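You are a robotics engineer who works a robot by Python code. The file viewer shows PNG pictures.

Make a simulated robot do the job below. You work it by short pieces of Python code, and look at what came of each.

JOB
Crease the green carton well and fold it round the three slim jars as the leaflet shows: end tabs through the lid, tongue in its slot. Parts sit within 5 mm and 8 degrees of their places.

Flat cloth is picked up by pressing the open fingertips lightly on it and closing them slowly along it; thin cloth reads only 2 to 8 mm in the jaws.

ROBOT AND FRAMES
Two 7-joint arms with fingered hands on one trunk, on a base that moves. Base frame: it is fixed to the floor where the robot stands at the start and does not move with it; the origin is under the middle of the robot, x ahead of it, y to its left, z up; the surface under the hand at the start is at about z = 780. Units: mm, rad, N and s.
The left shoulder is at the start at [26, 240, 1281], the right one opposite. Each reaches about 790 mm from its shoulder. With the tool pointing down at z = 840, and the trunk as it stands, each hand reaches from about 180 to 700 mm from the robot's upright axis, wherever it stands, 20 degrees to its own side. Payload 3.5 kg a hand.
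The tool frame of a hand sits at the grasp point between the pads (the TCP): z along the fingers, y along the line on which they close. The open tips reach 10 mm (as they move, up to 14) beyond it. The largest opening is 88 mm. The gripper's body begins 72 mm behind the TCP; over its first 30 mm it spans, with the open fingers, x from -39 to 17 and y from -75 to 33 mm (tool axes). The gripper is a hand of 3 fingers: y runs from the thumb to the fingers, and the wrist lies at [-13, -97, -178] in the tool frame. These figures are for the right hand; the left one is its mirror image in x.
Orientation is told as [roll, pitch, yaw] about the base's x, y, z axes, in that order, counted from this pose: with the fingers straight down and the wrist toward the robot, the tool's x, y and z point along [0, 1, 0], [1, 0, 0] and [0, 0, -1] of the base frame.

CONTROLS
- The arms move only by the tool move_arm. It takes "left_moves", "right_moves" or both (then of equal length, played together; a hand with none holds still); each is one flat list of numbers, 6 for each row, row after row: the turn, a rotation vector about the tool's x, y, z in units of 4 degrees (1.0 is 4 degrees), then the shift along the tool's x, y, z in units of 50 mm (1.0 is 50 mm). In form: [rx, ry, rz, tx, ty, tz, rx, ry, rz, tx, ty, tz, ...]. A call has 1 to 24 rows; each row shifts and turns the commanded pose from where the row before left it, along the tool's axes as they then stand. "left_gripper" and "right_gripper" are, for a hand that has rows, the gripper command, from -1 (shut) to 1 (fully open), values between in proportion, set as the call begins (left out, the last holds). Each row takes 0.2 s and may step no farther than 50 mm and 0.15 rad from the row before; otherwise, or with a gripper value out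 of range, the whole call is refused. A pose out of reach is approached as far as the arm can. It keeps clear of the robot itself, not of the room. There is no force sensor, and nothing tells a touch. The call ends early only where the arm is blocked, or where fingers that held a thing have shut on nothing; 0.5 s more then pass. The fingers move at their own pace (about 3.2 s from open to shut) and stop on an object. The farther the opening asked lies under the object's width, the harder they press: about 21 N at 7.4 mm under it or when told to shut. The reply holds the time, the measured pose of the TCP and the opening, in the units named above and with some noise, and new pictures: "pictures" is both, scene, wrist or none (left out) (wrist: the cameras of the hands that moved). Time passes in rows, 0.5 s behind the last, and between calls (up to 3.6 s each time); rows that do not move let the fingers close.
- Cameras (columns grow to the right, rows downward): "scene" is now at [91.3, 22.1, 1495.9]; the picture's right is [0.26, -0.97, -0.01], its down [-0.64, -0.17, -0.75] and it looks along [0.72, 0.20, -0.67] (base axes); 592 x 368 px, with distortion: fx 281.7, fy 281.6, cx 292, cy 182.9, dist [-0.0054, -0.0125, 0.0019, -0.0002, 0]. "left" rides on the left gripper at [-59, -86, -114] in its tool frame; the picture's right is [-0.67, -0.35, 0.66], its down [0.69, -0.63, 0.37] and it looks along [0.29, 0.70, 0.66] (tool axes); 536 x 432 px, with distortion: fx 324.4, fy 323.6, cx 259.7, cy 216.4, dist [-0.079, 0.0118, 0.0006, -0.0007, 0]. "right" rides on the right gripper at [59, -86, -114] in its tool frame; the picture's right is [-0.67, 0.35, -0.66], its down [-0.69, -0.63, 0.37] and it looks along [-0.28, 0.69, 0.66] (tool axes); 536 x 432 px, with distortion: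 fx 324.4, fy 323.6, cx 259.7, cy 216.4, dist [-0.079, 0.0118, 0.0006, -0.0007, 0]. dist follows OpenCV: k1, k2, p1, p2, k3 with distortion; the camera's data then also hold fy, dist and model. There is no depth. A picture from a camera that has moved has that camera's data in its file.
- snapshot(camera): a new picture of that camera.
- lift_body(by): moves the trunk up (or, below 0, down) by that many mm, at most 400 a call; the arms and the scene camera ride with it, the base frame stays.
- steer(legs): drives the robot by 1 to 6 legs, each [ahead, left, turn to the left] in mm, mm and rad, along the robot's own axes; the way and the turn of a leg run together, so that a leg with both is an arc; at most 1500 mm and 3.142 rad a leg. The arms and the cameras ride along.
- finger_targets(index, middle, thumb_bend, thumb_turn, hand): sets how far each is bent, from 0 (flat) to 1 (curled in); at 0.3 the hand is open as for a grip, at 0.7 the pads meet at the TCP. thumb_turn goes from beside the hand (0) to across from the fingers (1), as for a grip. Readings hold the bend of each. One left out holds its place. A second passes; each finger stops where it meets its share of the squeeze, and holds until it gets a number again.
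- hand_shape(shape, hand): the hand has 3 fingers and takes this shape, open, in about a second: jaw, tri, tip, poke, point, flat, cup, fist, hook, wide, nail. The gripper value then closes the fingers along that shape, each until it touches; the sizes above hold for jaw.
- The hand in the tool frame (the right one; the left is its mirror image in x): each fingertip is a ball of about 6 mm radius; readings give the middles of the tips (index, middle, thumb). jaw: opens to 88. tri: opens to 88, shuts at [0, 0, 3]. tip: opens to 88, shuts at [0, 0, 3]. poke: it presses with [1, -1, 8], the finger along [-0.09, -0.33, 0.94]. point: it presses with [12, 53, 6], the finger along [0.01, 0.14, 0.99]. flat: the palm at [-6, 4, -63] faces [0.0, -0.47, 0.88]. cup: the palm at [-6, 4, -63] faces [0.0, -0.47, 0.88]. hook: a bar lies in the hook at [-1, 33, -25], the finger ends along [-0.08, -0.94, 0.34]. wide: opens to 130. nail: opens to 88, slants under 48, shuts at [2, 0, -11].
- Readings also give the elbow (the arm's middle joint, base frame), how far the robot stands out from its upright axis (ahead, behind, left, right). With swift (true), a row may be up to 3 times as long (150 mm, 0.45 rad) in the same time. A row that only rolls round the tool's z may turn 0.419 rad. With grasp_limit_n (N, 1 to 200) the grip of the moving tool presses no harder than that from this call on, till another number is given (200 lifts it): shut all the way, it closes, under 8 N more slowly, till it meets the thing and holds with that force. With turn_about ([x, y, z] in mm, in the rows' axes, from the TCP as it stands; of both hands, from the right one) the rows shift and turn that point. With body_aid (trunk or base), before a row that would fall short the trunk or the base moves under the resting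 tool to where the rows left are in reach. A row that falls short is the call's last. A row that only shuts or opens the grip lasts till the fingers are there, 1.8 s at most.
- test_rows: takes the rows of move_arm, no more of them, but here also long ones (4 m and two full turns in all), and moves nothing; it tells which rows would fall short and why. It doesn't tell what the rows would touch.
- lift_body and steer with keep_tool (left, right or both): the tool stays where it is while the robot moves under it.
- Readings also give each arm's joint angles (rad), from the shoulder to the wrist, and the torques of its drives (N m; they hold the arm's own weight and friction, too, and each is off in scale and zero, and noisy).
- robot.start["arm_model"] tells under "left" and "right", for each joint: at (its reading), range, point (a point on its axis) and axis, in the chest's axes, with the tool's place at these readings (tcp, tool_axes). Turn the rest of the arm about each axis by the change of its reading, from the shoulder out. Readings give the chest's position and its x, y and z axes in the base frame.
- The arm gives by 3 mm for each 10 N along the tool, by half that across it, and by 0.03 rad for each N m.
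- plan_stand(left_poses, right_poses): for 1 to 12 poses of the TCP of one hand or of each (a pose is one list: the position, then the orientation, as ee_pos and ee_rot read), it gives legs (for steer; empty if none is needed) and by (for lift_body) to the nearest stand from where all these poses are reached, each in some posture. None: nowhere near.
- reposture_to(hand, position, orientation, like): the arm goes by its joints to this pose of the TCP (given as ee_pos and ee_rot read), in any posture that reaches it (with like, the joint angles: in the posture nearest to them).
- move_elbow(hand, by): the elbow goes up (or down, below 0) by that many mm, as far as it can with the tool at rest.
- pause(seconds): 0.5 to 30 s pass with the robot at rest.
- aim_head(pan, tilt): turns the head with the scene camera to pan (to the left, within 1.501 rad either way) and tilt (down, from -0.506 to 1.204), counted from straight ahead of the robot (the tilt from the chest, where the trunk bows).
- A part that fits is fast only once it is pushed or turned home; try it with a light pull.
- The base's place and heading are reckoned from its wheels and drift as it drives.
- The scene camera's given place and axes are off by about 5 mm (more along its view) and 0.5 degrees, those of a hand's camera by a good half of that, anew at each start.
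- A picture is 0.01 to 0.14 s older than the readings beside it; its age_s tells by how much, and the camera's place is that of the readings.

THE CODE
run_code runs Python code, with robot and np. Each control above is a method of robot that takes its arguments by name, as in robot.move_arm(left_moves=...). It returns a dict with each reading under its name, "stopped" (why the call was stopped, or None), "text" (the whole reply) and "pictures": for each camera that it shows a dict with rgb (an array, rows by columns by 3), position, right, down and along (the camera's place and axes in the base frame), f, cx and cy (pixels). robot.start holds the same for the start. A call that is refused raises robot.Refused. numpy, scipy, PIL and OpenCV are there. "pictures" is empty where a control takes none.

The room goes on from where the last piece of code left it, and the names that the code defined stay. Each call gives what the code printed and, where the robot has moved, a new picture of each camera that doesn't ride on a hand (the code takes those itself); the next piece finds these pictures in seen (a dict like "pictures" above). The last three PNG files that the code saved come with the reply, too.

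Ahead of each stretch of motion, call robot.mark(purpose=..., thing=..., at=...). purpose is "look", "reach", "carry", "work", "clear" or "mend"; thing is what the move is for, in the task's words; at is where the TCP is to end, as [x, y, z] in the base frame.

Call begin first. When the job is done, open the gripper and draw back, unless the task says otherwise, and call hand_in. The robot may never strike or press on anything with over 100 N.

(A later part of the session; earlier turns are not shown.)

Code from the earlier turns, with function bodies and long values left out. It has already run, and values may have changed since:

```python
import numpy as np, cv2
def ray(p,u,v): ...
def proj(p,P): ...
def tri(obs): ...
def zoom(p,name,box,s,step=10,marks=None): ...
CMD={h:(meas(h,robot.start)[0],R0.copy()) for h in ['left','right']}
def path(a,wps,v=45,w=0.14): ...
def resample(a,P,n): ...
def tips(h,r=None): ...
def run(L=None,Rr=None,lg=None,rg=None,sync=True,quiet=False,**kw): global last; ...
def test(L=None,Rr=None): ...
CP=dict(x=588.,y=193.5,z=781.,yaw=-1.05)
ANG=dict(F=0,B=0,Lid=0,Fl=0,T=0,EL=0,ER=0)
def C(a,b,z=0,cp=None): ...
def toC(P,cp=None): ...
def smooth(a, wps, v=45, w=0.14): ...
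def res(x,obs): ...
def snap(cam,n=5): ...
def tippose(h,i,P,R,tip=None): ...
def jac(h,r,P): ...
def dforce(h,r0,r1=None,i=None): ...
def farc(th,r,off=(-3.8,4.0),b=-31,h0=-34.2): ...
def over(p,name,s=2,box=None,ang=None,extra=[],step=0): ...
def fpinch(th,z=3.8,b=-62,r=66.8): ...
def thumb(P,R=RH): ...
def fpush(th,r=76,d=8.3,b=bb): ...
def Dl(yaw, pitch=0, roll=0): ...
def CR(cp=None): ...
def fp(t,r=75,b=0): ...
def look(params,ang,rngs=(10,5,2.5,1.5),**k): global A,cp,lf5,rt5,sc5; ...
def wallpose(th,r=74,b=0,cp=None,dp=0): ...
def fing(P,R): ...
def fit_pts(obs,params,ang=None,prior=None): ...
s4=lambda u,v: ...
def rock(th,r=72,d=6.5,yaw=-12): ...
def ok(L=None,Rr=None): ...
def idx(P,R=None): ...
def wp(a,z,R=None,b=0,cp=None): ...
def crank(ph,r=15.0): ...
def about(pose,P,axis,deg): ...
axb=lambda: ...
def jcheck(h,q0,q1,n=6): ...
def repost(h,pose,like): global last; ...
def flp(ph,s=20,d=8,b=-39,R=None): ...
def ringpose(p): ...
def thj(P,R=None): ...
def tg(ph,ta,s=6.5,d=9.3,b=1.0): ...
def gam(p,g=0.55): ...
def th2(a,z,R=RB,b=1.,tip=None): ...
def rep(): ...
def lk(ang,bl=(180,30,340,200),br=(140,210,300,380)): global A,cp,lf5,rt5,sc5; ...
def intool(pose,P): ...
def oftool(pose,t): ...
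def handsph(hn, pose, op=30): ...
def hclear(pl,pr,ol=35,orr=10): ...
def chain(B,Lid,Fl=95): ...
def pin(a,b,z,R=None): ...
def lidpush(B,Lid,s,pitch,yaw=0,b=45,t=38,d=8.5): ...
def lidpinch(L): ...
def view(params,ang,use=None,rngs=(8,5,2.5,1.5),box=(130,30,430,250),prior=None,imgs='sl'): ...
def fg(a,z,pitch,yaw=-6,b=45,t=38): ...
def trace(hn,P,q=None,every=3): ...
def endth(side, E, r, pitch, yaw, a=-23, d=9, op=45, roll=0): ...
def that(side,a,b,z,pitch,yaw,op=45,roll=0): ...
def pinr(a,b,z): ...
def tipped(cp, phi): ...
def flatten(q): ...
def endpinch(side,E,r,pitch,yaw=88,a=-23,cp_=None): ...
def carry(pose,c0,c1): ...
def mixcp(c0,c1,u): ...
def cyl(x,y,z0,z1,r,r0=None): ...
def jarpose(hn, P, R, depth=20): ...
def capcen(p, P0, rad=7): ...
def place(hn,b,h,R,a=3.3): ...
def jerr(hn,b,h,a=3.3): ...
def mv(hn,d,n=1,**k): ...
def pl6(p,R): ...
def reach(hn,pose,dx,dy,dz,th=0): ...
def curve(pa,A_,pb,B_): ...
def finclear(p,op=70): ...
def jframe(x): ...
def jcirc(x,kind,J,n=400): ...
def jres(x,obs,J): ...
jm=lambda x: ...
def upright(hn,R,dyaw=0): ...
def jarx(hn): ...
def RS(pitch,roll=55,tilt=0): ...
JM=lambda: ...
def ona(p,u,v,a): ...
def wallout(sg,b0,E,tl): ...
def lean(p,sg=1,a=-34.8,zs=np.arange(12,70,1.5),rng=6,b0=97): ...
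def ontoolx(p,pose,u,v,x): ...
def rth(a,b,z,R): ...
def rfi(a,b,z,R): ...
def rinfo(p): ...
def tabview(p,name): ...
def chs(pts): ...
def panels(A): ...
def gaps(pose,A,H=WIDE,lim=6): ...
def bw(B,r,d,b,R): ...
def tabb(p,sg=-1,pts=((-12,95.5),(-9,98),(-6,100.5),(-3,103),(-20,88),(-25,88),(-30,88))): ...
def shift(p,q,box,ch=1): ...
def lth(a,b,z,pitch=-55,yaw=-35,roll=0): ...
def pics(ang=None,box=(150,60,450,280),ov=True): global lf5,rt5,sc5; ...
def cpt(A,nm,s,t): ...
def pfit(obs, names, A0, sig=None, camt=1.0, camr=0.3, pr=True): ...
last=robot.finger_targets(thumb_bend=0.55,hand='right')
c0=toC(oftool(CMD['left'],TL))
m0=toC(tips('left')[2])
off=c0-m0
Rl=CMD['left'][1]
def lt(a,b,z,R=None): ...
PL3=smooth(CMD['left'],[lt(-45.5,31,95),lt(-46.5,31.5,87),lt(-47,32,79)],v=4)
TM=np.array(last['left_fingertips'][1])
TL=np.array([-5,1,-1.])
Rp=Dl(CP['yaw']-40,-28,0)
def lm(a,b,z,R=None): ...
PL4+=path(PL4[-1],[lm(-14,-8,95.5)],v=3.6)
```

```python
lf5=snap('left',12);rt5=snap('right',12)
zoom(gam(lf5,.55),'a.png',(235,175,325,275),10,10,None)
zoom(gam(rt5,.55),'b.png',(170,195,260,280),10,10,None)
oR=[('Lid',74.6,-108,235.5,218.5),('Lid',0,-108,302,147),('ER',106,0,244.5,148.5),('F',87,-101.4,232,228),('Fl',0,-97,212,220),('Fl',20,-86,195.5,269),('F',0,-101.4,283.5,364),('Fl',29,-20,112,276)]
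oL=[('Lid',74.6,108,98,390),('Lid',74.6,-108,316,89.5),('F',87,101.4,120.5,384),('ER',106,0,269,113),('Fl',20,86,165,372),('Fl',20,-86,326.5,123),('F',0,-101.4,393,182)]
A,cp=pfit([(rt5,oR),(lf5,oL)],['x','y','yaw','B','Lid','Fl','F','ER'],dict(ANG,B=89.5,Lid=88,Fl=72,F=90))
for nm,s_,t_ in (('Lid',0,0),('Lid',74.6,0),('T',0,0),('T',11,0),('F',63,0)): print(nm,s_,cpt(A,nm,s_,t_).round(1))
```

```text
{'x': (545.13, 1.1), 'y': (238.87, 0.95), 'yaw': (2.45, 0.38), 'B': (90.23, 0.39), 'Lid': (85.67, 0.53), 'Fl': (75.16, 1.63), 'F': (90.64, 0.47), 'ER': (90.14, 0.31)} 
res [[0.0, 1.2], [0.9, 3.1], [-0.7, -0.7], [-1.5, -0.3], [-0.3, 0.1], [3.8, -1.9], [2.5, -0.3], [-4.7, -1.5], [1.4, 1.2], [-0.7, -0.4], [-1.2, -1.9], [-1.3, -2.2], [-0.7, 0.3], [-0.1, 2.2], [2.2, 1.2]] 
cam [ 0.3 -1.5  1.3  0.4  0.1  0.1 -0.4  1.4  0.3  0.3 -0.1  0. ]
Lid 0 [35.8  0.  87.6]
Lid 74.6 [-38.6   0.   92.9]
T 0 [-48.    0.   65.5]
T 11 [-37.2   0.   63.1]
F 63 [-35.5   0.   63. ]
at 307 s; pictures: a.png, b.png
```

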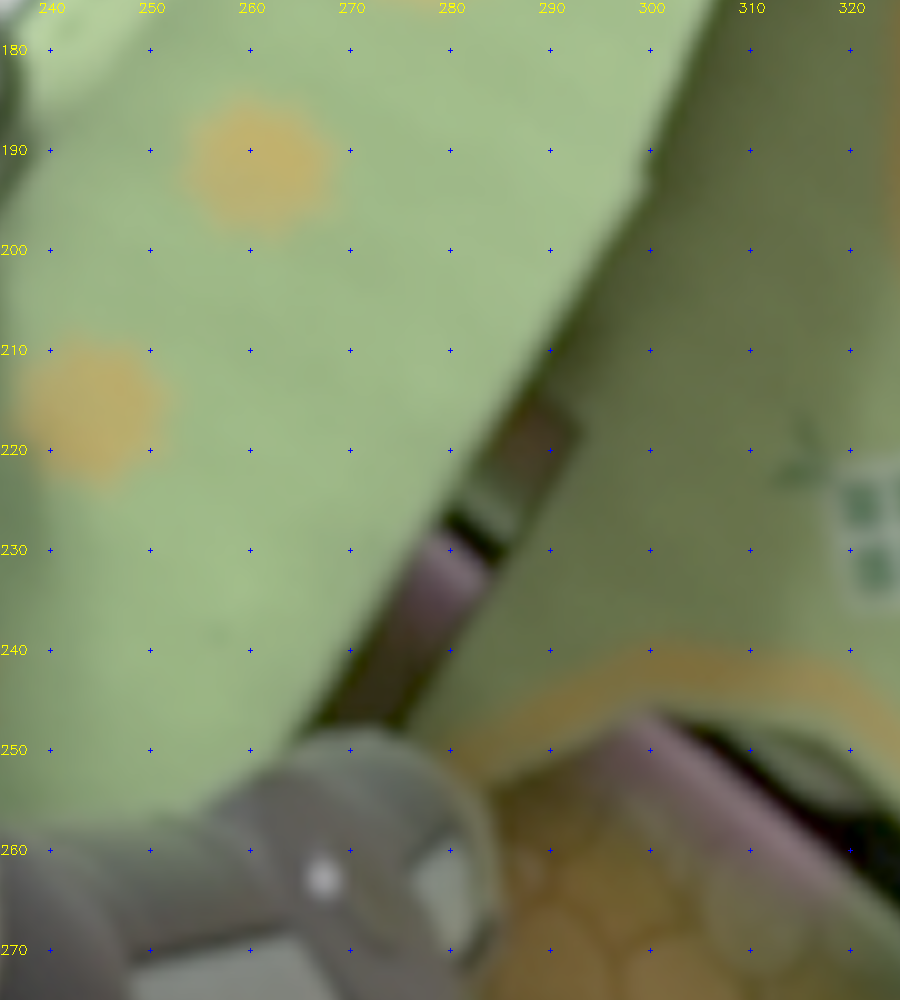

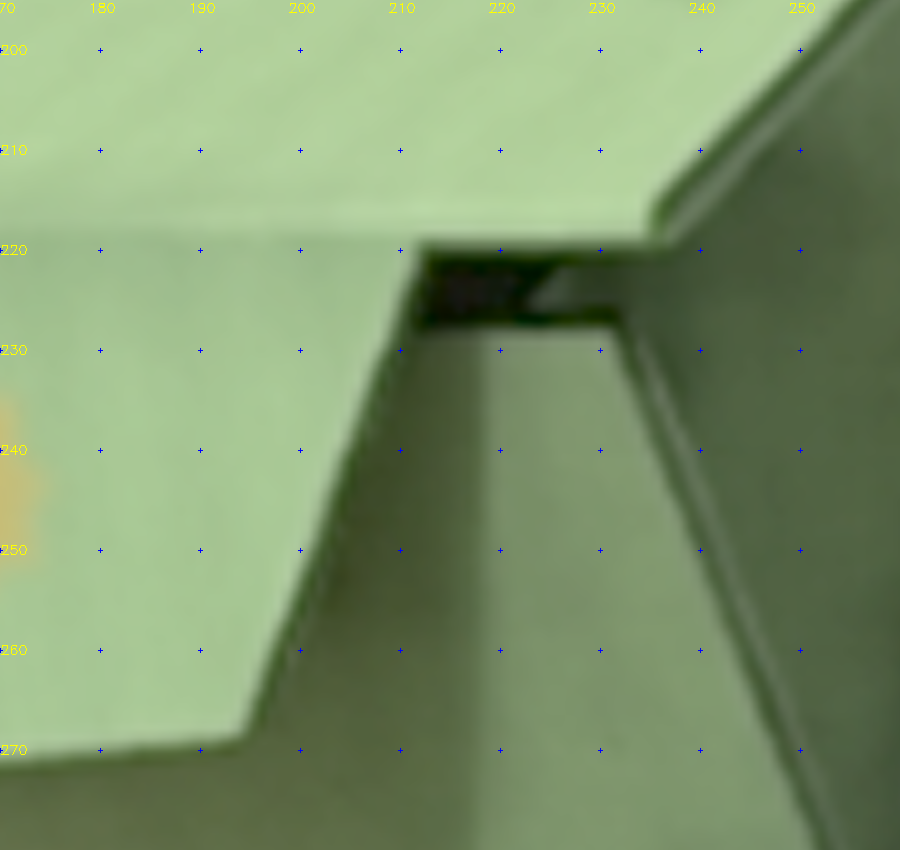

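```python
r0=last
mv('left',np.array([0,0,-3.2]),2);print(last['left_fingertips'],last['right_fingertips']);print(toC(tips('left')).round(1),dforce('left',r0,i=1).round(1))
lf5=snap('left',12);rt5=snap('right',12)
zoom(gam(lf5,.6),'a.png',(80,70,420,420),3,0,None)
zoom(gam(rt5,.6),'b.png',(0,130,330,380),3.3,0,None)
```

```text
[[-6.9, 67.7, -6.0], [8.3, 69.0, -0.5], [-5.0, 2.5, -1.7]] [[4.8, 70.6, -11.7], [-7.3, -11.9, -19.4], [-3.9, -18.0, 4.1]]
[[-26.1 -16.9  98.4]
 [-13.5  -7.6  94.2]
 [-67.5  19.8  63.6]] [-0.1 -0.2  0.6]
at 308 s; pictures: scene, a.png, b.png
```

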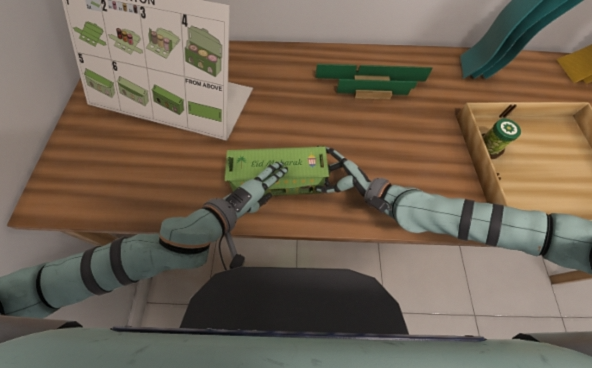

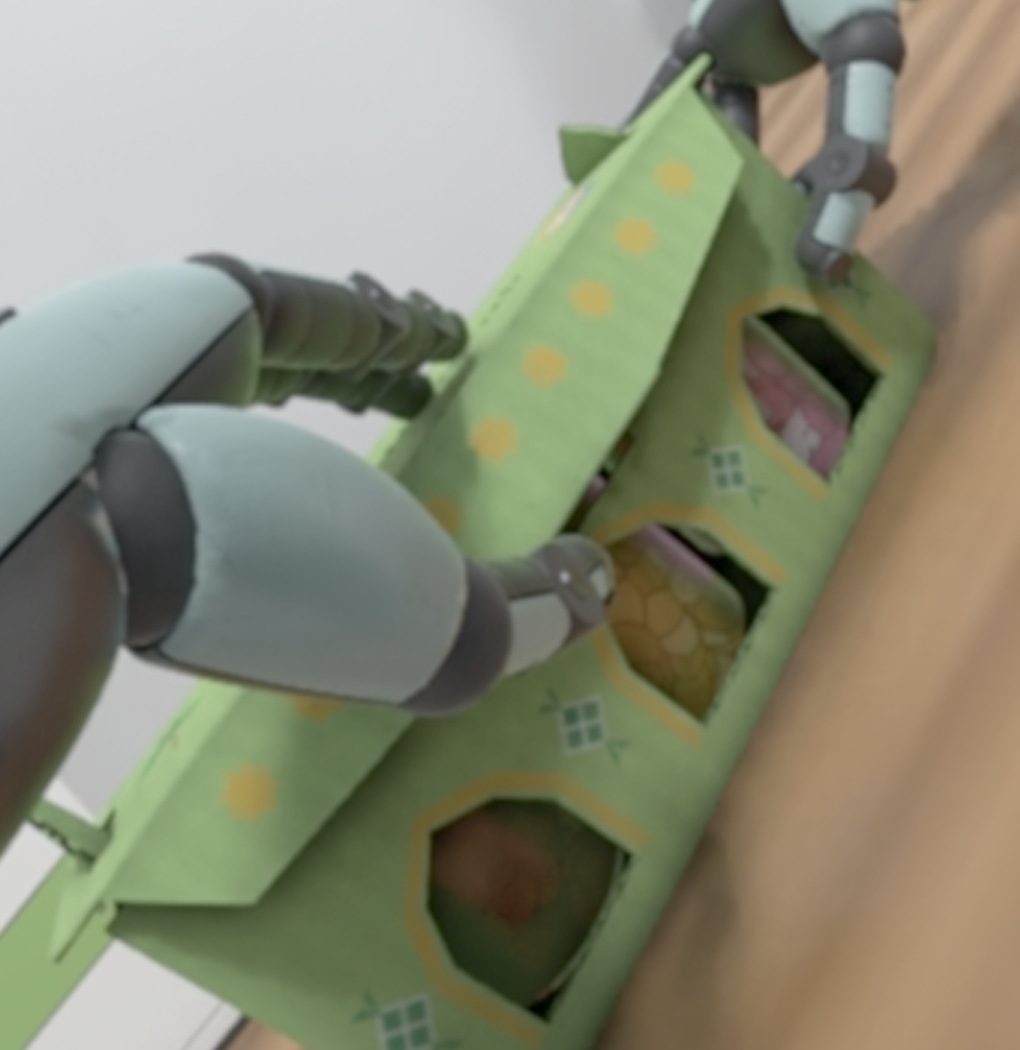

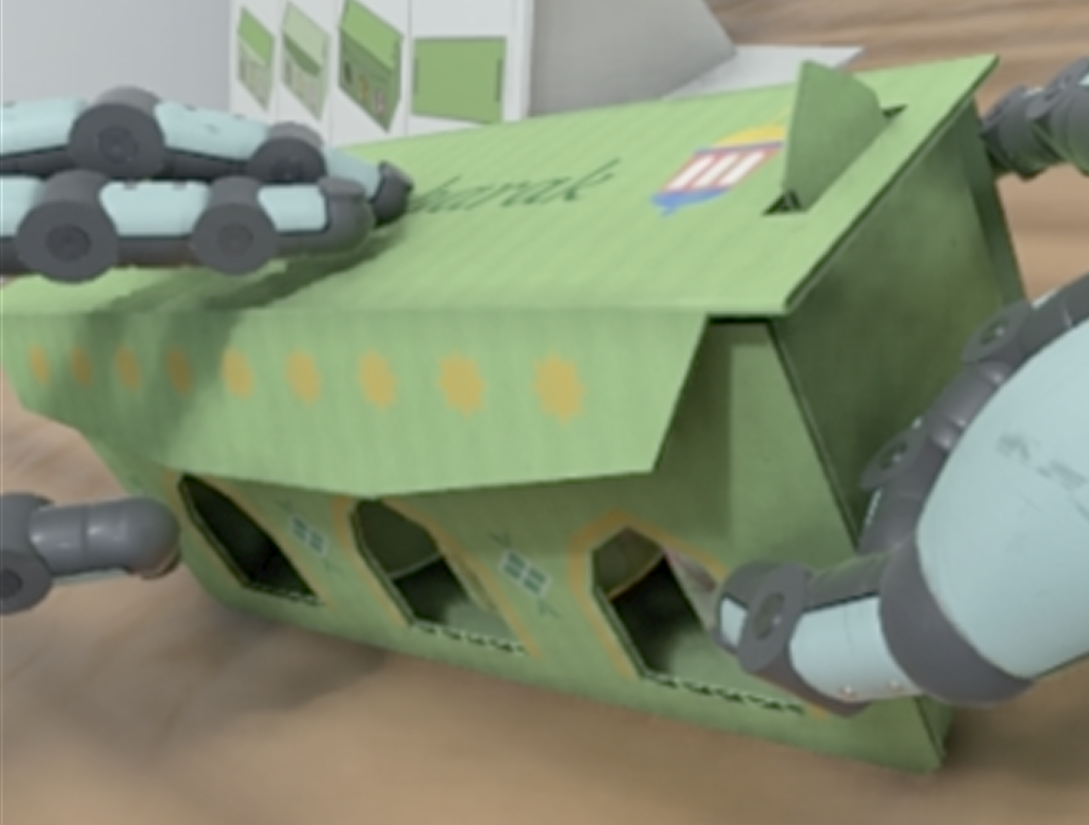

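```python
zoom(gam(lf5,.45),'a.png',(250,180,320,260),13,10,None)
zoom(gam(rt5,.55),'b.png',(85,205,255,295),7,10,None)
zoom(gam(lf5,.55),'c.png',(85,320,185,400),10,10,None)
```

```text
at 308 s; pictures: a.png, b.png, c.png
```

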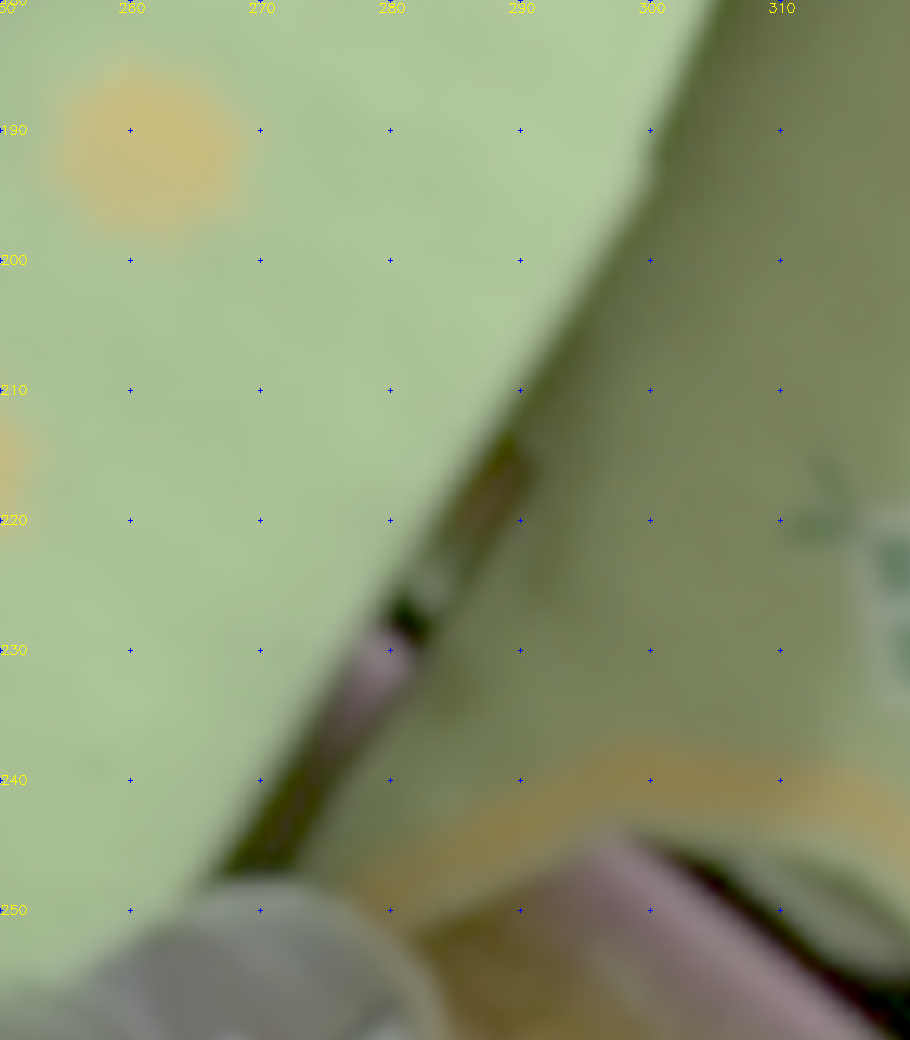

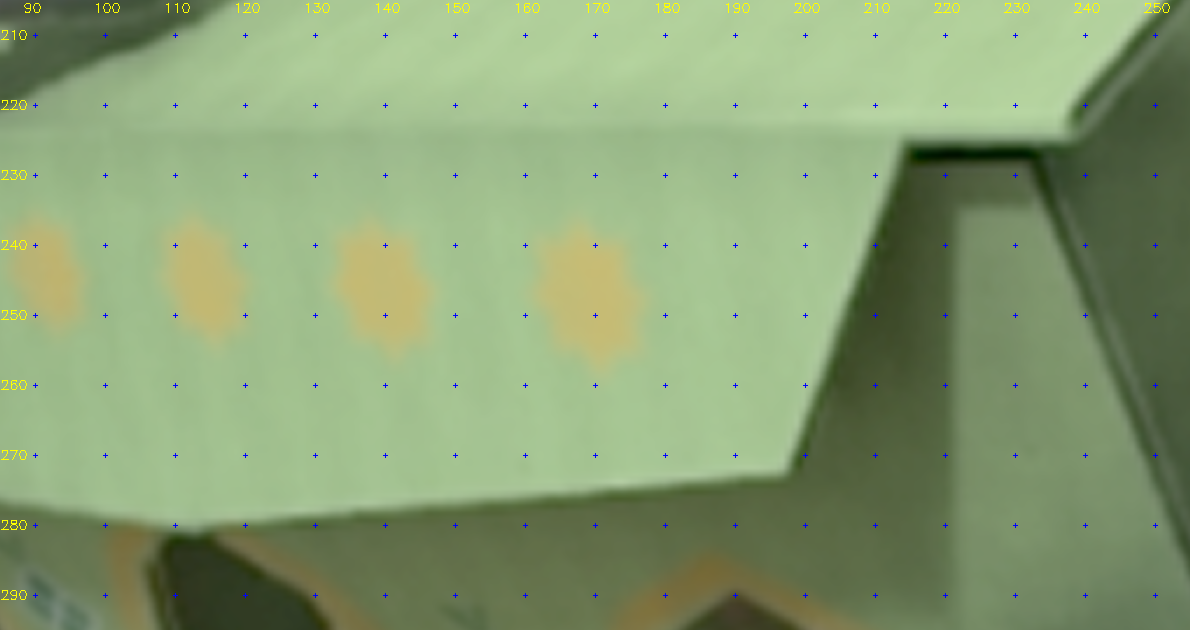

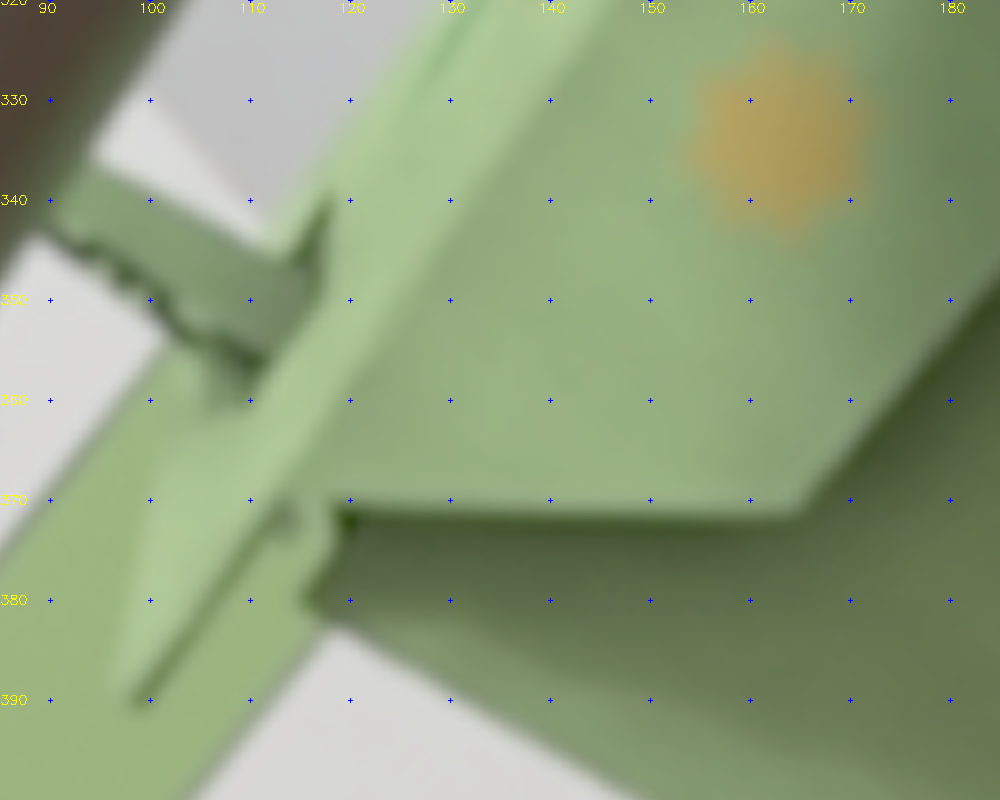

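```python
print('cams',toC(lf5['position']).round(1),toC(rt5['position']).round(1))
def t2(l,r):
    o=tri([(lf5,*l),(rt5,*r)]);P=o[0] if isinstance(o,tuple) else o
    return toC(P).round(1),[ (proj(p,np.array([P]))[0]-u).round(1) for p,u in ((lf5,l),(rt5,r))]
print('flap edge b-20',t2((299.5,194.5),(114,281)))
print('flap corner',t2((80+742/3,70+160/3),(198,272.5)))
print('lid corner',t2((80+708/3,70+58/3),(238.5,223.5)))
print('F bottom corner',t2((80+935/3,70+335/3),(938/3.3,130+768/3.3)))
print('window tip',t2((80+743/3,70+317/3),(632/3.3,130+527/3.3)))
def onA(p,u,v,a):
    o=toC(p['position']);d=ray(p,u,v)@CR();return (o+d*(a-o[0])/d[0]).round(1)
print('slot low corner',onA(lf5,291.5,216,-37),onA(lf5,272.5,246,-37),'flap edge on wall',onA(lf5,289,212,-37),onA(lf5,267,246,-37))
```

```text
cams [-206.3   62.5  121.5] [-120.3 -170.8  146. ]
flap edge b-20 (array([-51.5, -28.7,  65.4]), [array([1.8, 0.5]), array([-0.6, -2. ])])
flap corner (array([-48. , -84.8,  73.9]), [array([2. , 0.4]), array([-0.9, -3.2])])
lid corner (array([ -39.9, -106.6,   91.9]), [array([1.6, 0.5]), array([-1., -3.])])
F bottom corner (array([-37.3, -99.5,   3.4]), [array([ 1.9, -0.1]), array([-0.5, -2.8])])
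window tip (array([-37.7, -62.2,  50.8]), [array([1.7, 0.3]), array([-0.5, -2.3])])
slot low corner [-37.  -21.5  58.2] [-37.    1.4  58.3] flap edge on wall [-37.  -22.5  61. ] [-37.    3.5  61.2]
at 308 s; pictures: none, as the robot has not moved
```

```python
TM=np.array(last['left_fingertips'][1]);TL=np.array(last['left_fingertips'][2])
off=toC(oftool(CMD['left'],TM))-toC(tips('left')[1]);print(off.round(1))
Rq=Dl(CP['yaw']-40,-23,0)
rel=(Rq@(TM-TL))@CR();print(rel.round(1))
P1=[(CMD['left'][0]+[0,0,-1.4],CMD['left'][1])]*2
P2=resample(P1[-1],[lm(-57+rel[0],-10,93.8,Rq)],3)
P3=resample(P2[-1],[lm(-51+rel[0],-10,93.8,Rq)],3)
ok(P1+P2+P3)
robot.mark(purpose='work',thing='tongue of the green carton into its slot',at=list(map(float,P3[-1][0])))
r1=last
run(L=P1+P2+P3,quiet=True);print(last['left_fingertips'],last['right_fingertips']);print(toC(tips('left')).round(1),dforce('left',r0,i=1).round(1))
lf5=snap('left',12);rt5=snap('right',12)
zoom(gam(lf5,.6),'a.png',(60,70,400,420),3,0,None)
zoom(gam(rt5,.6),'b.png',(0,130,330,380),3.3,0,None)
```

```text
[ 1.8  0.1 -2.1]
[ 55.8 -29.5  24.9]
[[-6.9, 65.3, -6.0], [9.0, 69.0, -1.4], [-5.4, 1.5, -1.1]] [[4.8, 70.6, -11.7], [-8.6, -9.5, -17.3], [-4.8, -18.5, 3.9]]
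[[ -8.2 -18.4  96.4]
 [  6.   -9.6  93.7]
 [-50.8  19.1  66.9]] [-1.8  1.9  0.7]
at 310 s; pictures: scene, a.png, b.png
```

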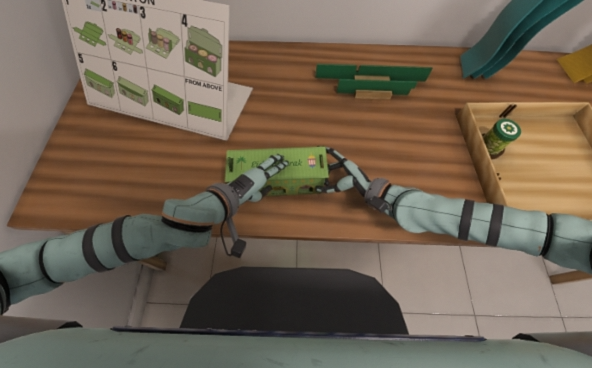

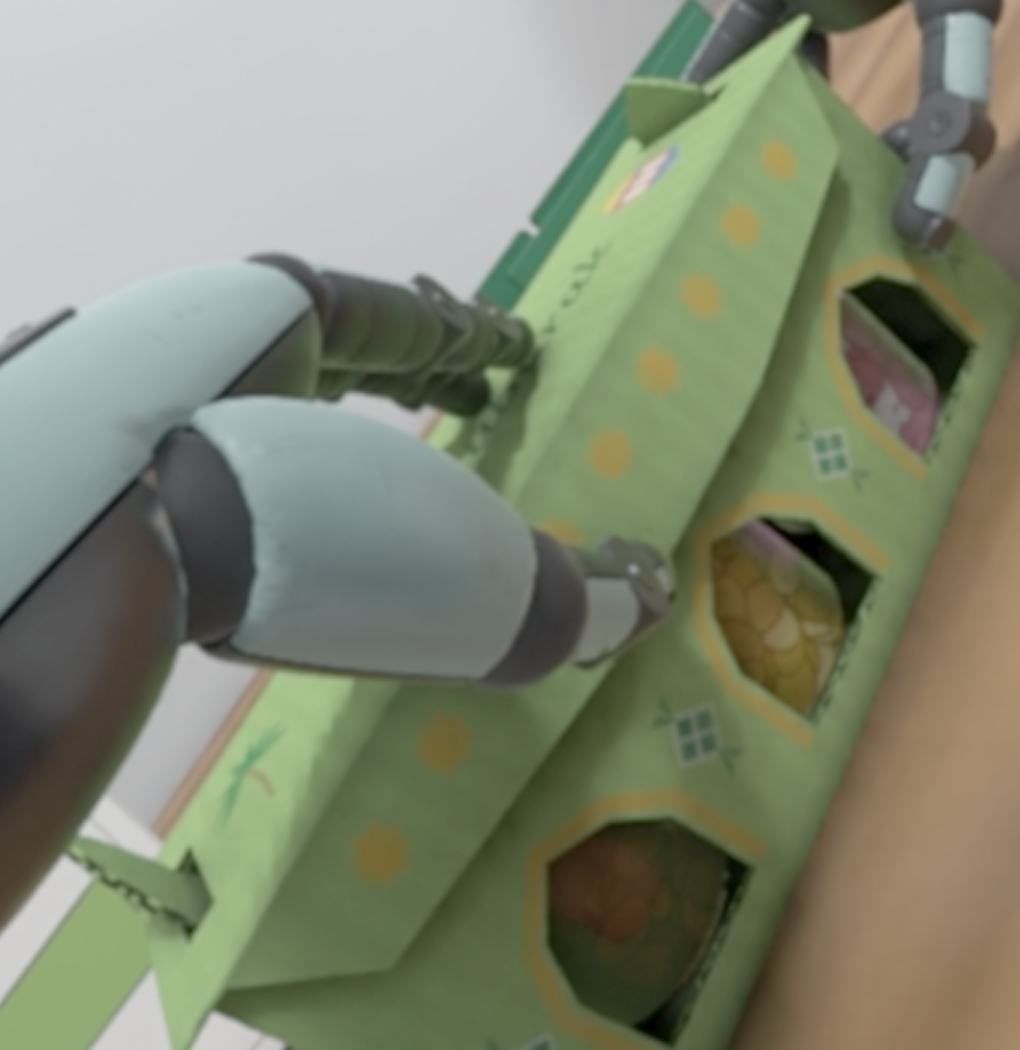

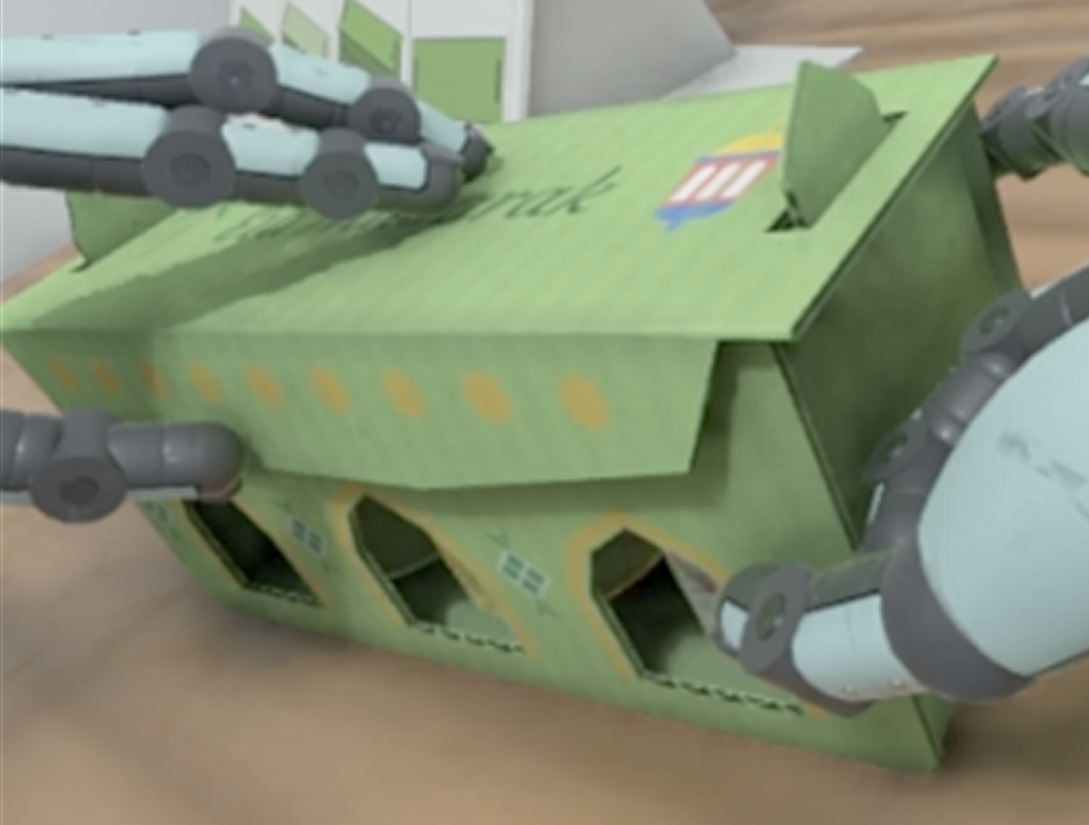

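```python
print('flap edge b-28',t2((60+762/3,70+378/3),(428/3.3,130+488/3.3)))
print('flap corner',t2((60+838/3,70+148/3),(690/3.3,130+470/3.3)))
print('lid corner',t2((60+806/3,70+18/3),(792/3.3,130+333/3.3)))
print('window tip',t2((60+838/3,70+293/3),(630/3.3,130+528/3.3)))
print('mid window tip',t2((60+709/3,70+545/3),(362/3.3,130+494/3.3)))
zoom(gam(lf5,.45),'a.png',(265,180,335,280),10,10,None)
```

```text
flap edge b-28 (array([-42.9, -28. ,  59.6]), [array([1.8, 0.4]), array([-0.3, -1.9])])
flap corner (array([-41. , -83.3,  67.4]), [array([1.9, 0.4]), array([-0.4, -2.8])])
lid corner (array([ -38.3, -105.1,   87.4]), [array([1.5, 0.4]), array([-0.6, -2.7])])
window tip (array([-36.1, -60.2,  49.1]), [array([2.1, 0.4]), array([-0.3, -2.6])])
mid window tip (array([-37.8,   2.6,  50.2]), [array([2.3, 0.6]), array([-0.3, -2.1])])
at 310 s; pictures: a.png
```

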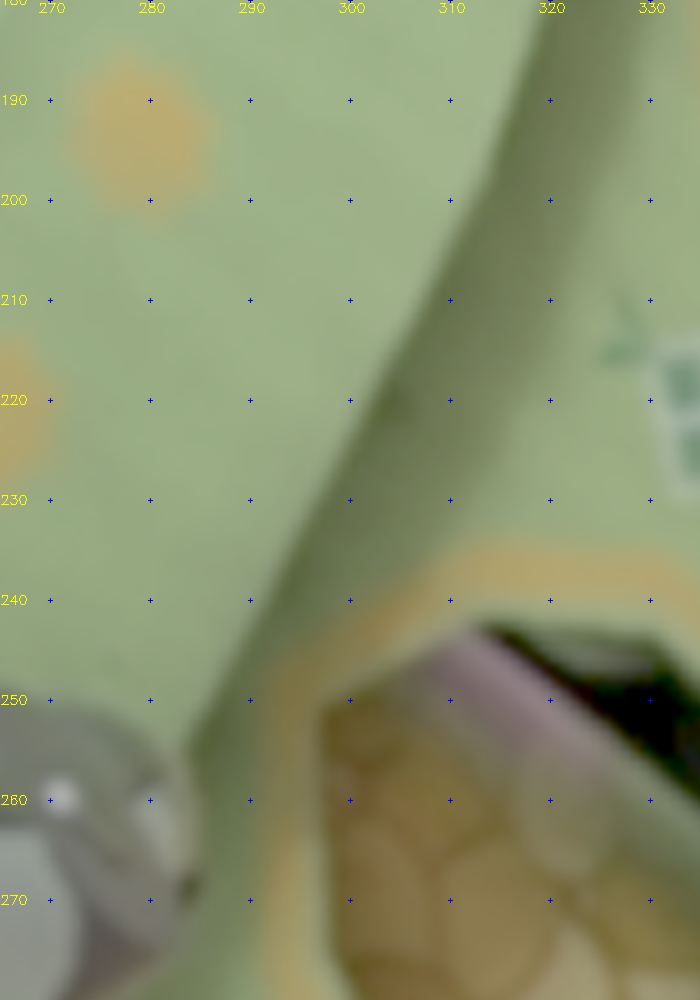

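```python
r2=last
mv('left',CR()@np.array([4.2,0,0.3]),3);print(last['left_fingertips'],last['right_fingertips']);print(toC(tips('left')).round(1),dforce('left',r2,i=2).round(1))
lf5=snap('left',12);rt5=snap('right',12)
zoom(gam(lf5,.6),'a.png',(60,70,400,420),3,0,None)
zoom(gam(rt5,.6),'b.png',(0,130,330,380),3.3,0,None)
```

```text
[[-6.9, 65.3, -6.0], [10.0, 69.0, -1.9], [-6.5, 2.3, -1.0]] [[4.8, 70.6, -11.7], [-9.3, -9.7, -14.8], [-5.0, -18.0, 2.5]]
[[ -5.7 -18.4  96.4]
 [  9.   -8.6  94.1]
 [-48.4  17.7  67. ]] [-0.9 -0.9  0.3]
at 311 s; pictures: scene, a.png, b.png
```

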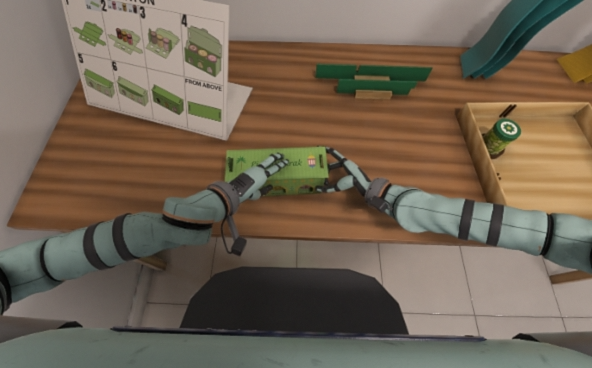

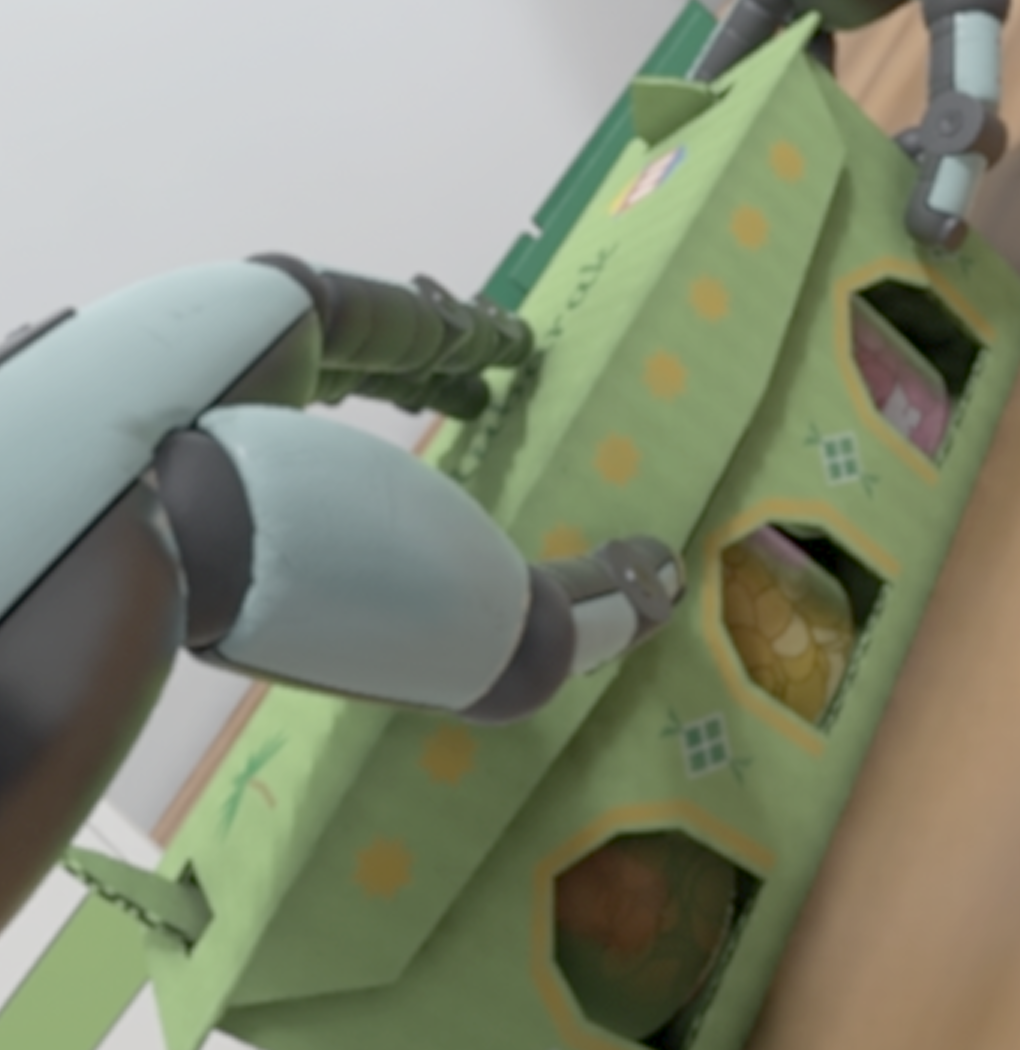

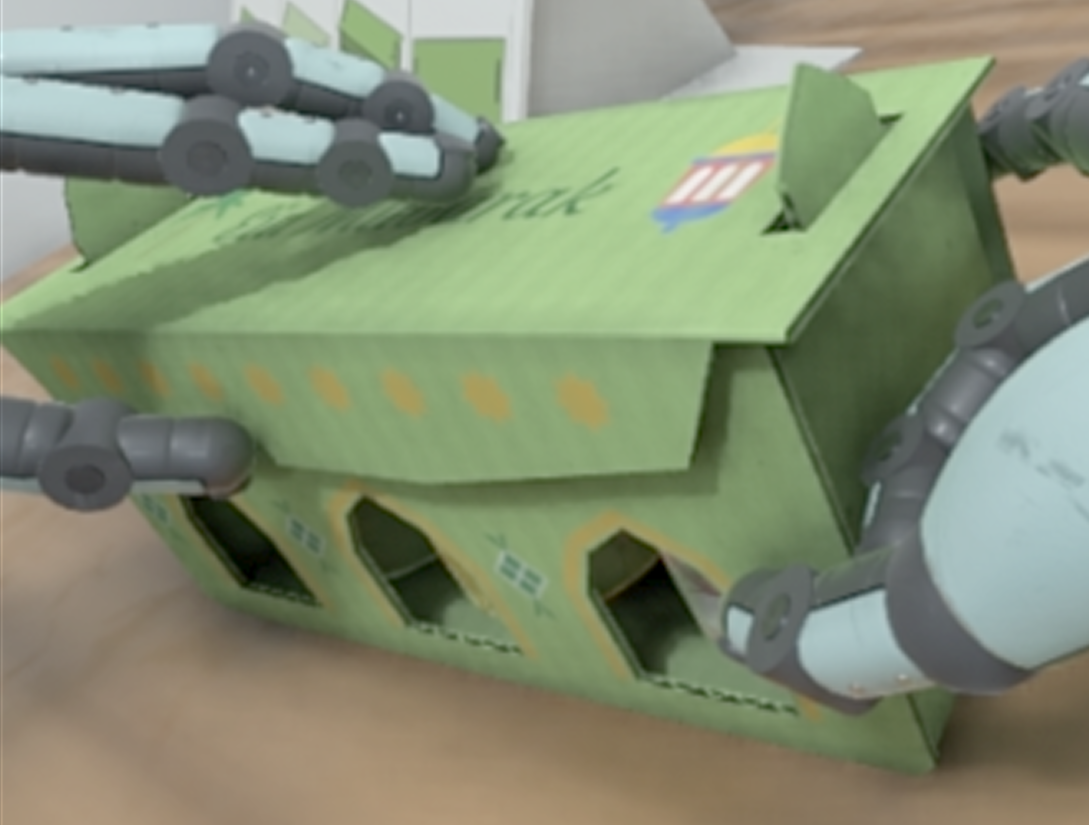

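```python
print('flap edge b-28',t2((60+769/3,70+385/3),(436/3.3,130+484/3.3)))
print('flap corner',t2((60+845/3,70+150/3),(689/3.3,130+469/3.3)))
print('lid corner',t2((60+816/3,70+15/3),(785/3.3,130+336/3.3)))
print('window tip',t2((60+849/3,70+293/3),(623/3.3,130+529/3.3)))
print('mid window tip',t2((60+719/3,70+551/3),(361/3.3,130+495/3.3)))
zoom(gam(rt5,.55),'b.png',(175,210,255,295),11,10,None)
zoom(gam(lf5,.55),'c.png',(105,360,215,432),9,10,None)
```

```text
flap edge b-28 (array([-41.8, -29. ,  58.8]), [array([0.5, 0.1]), array([-0.1, -0.5])])
flap corner (array([-41.3, -84.1,  67.5]), [array([1. , 0.2]), array([-0.2, -1.5])])
lid corner (array([ -40. , -106. ,   87.8]), [array([0.7, 0.2]), array([-0.2, -1.2])])
window tip (array([-37.7, -60.9,  49.7]), [array([0.8, 0.1]), array([-0.1, -1. ])])
mid window tip (array([-38.4,   1.7,  50. ]), [array([1.1, 0.3]), array([-0.1, -1. ])])
at 311 s; pictures: b.png, c.png
```

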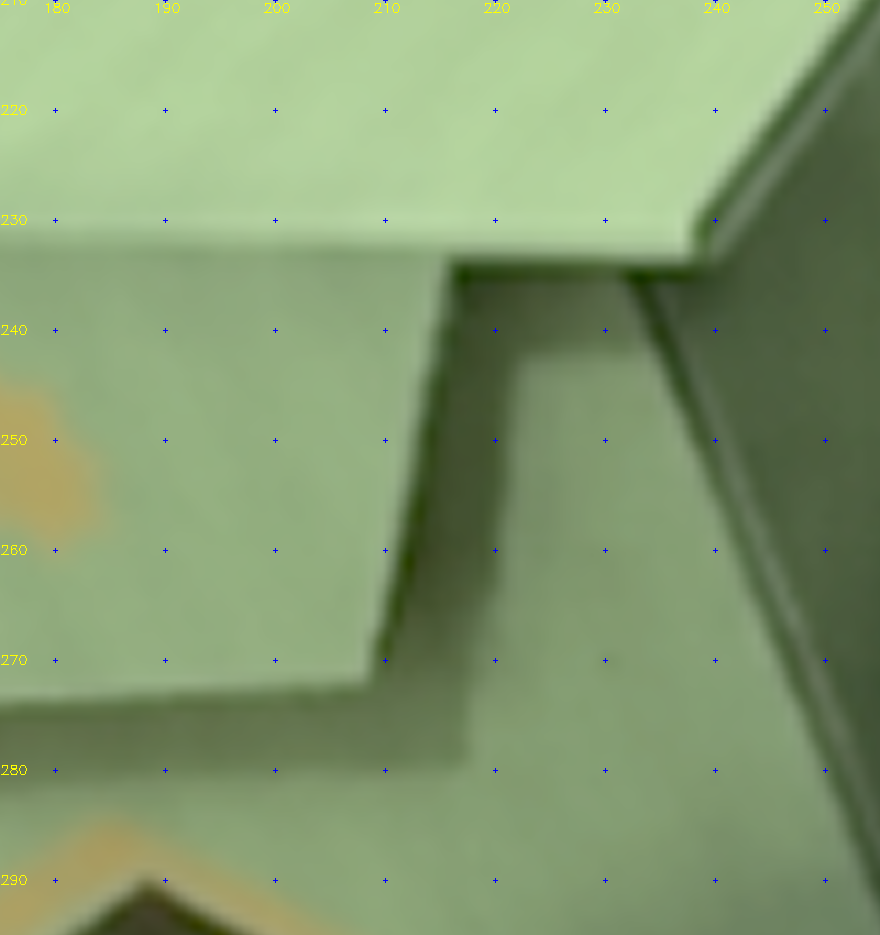

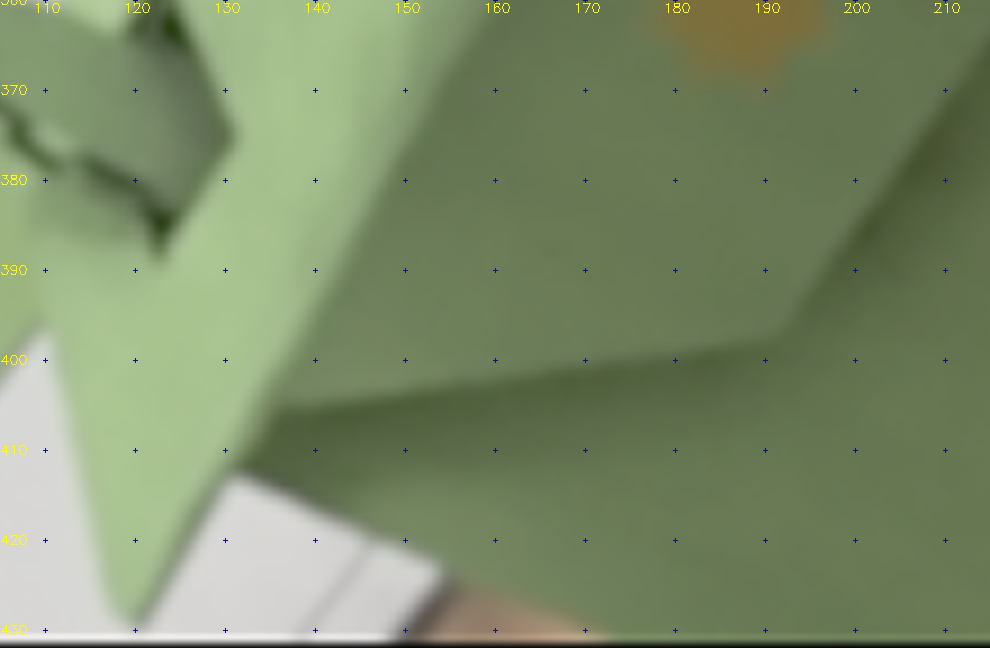

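```python
r3=last;rtF=rt5
mv('left',CR()@np.array([2.6,0,0.2]),2);print(last['left_fingertips'],last['right_fingertips']);print(toC(tips('left')).round(1),dforce('left',r3,i=2).round(1))
lf5=snap('left',12);rt5=snap('right',12)
print('flap edge',shift(rtF,rt5,(110,268,150,282)),'wall',shift(rtF,rt5,(100,288,175,335)),'lid',shift(rtF,rt5,(155,165,245,205)))
zoom(gam(lf5,.6),'a.png',(60,70,400,420),3,0,None)
zoom(gam(rt5,.6),'b.png',(0,130,330,380),3.3,0,None)
```

```text
[[-6.9, 65.3, -6.0], [8.0, 68.4, -1.6], [-10.8, 3.4, -2.1]] [[4.8, 70.6, -11.7], [-8.5, -10.1, -17.8], [-5.0, -18.0, 2.5]]
[[ -2.2 -18.5  97. ]
 [ 10.9 -10.   94.2]
 [-47.3  14.   69.3]] [-0.5  0.7 -0.5]
flap edge [ 0.35 -0.59  0.  ] wall [ 0.43 -0.64  0.01] lid [ 0.21 -0.26  0.  ]
at 312 s; pictures: scene, a.png, b.png
```

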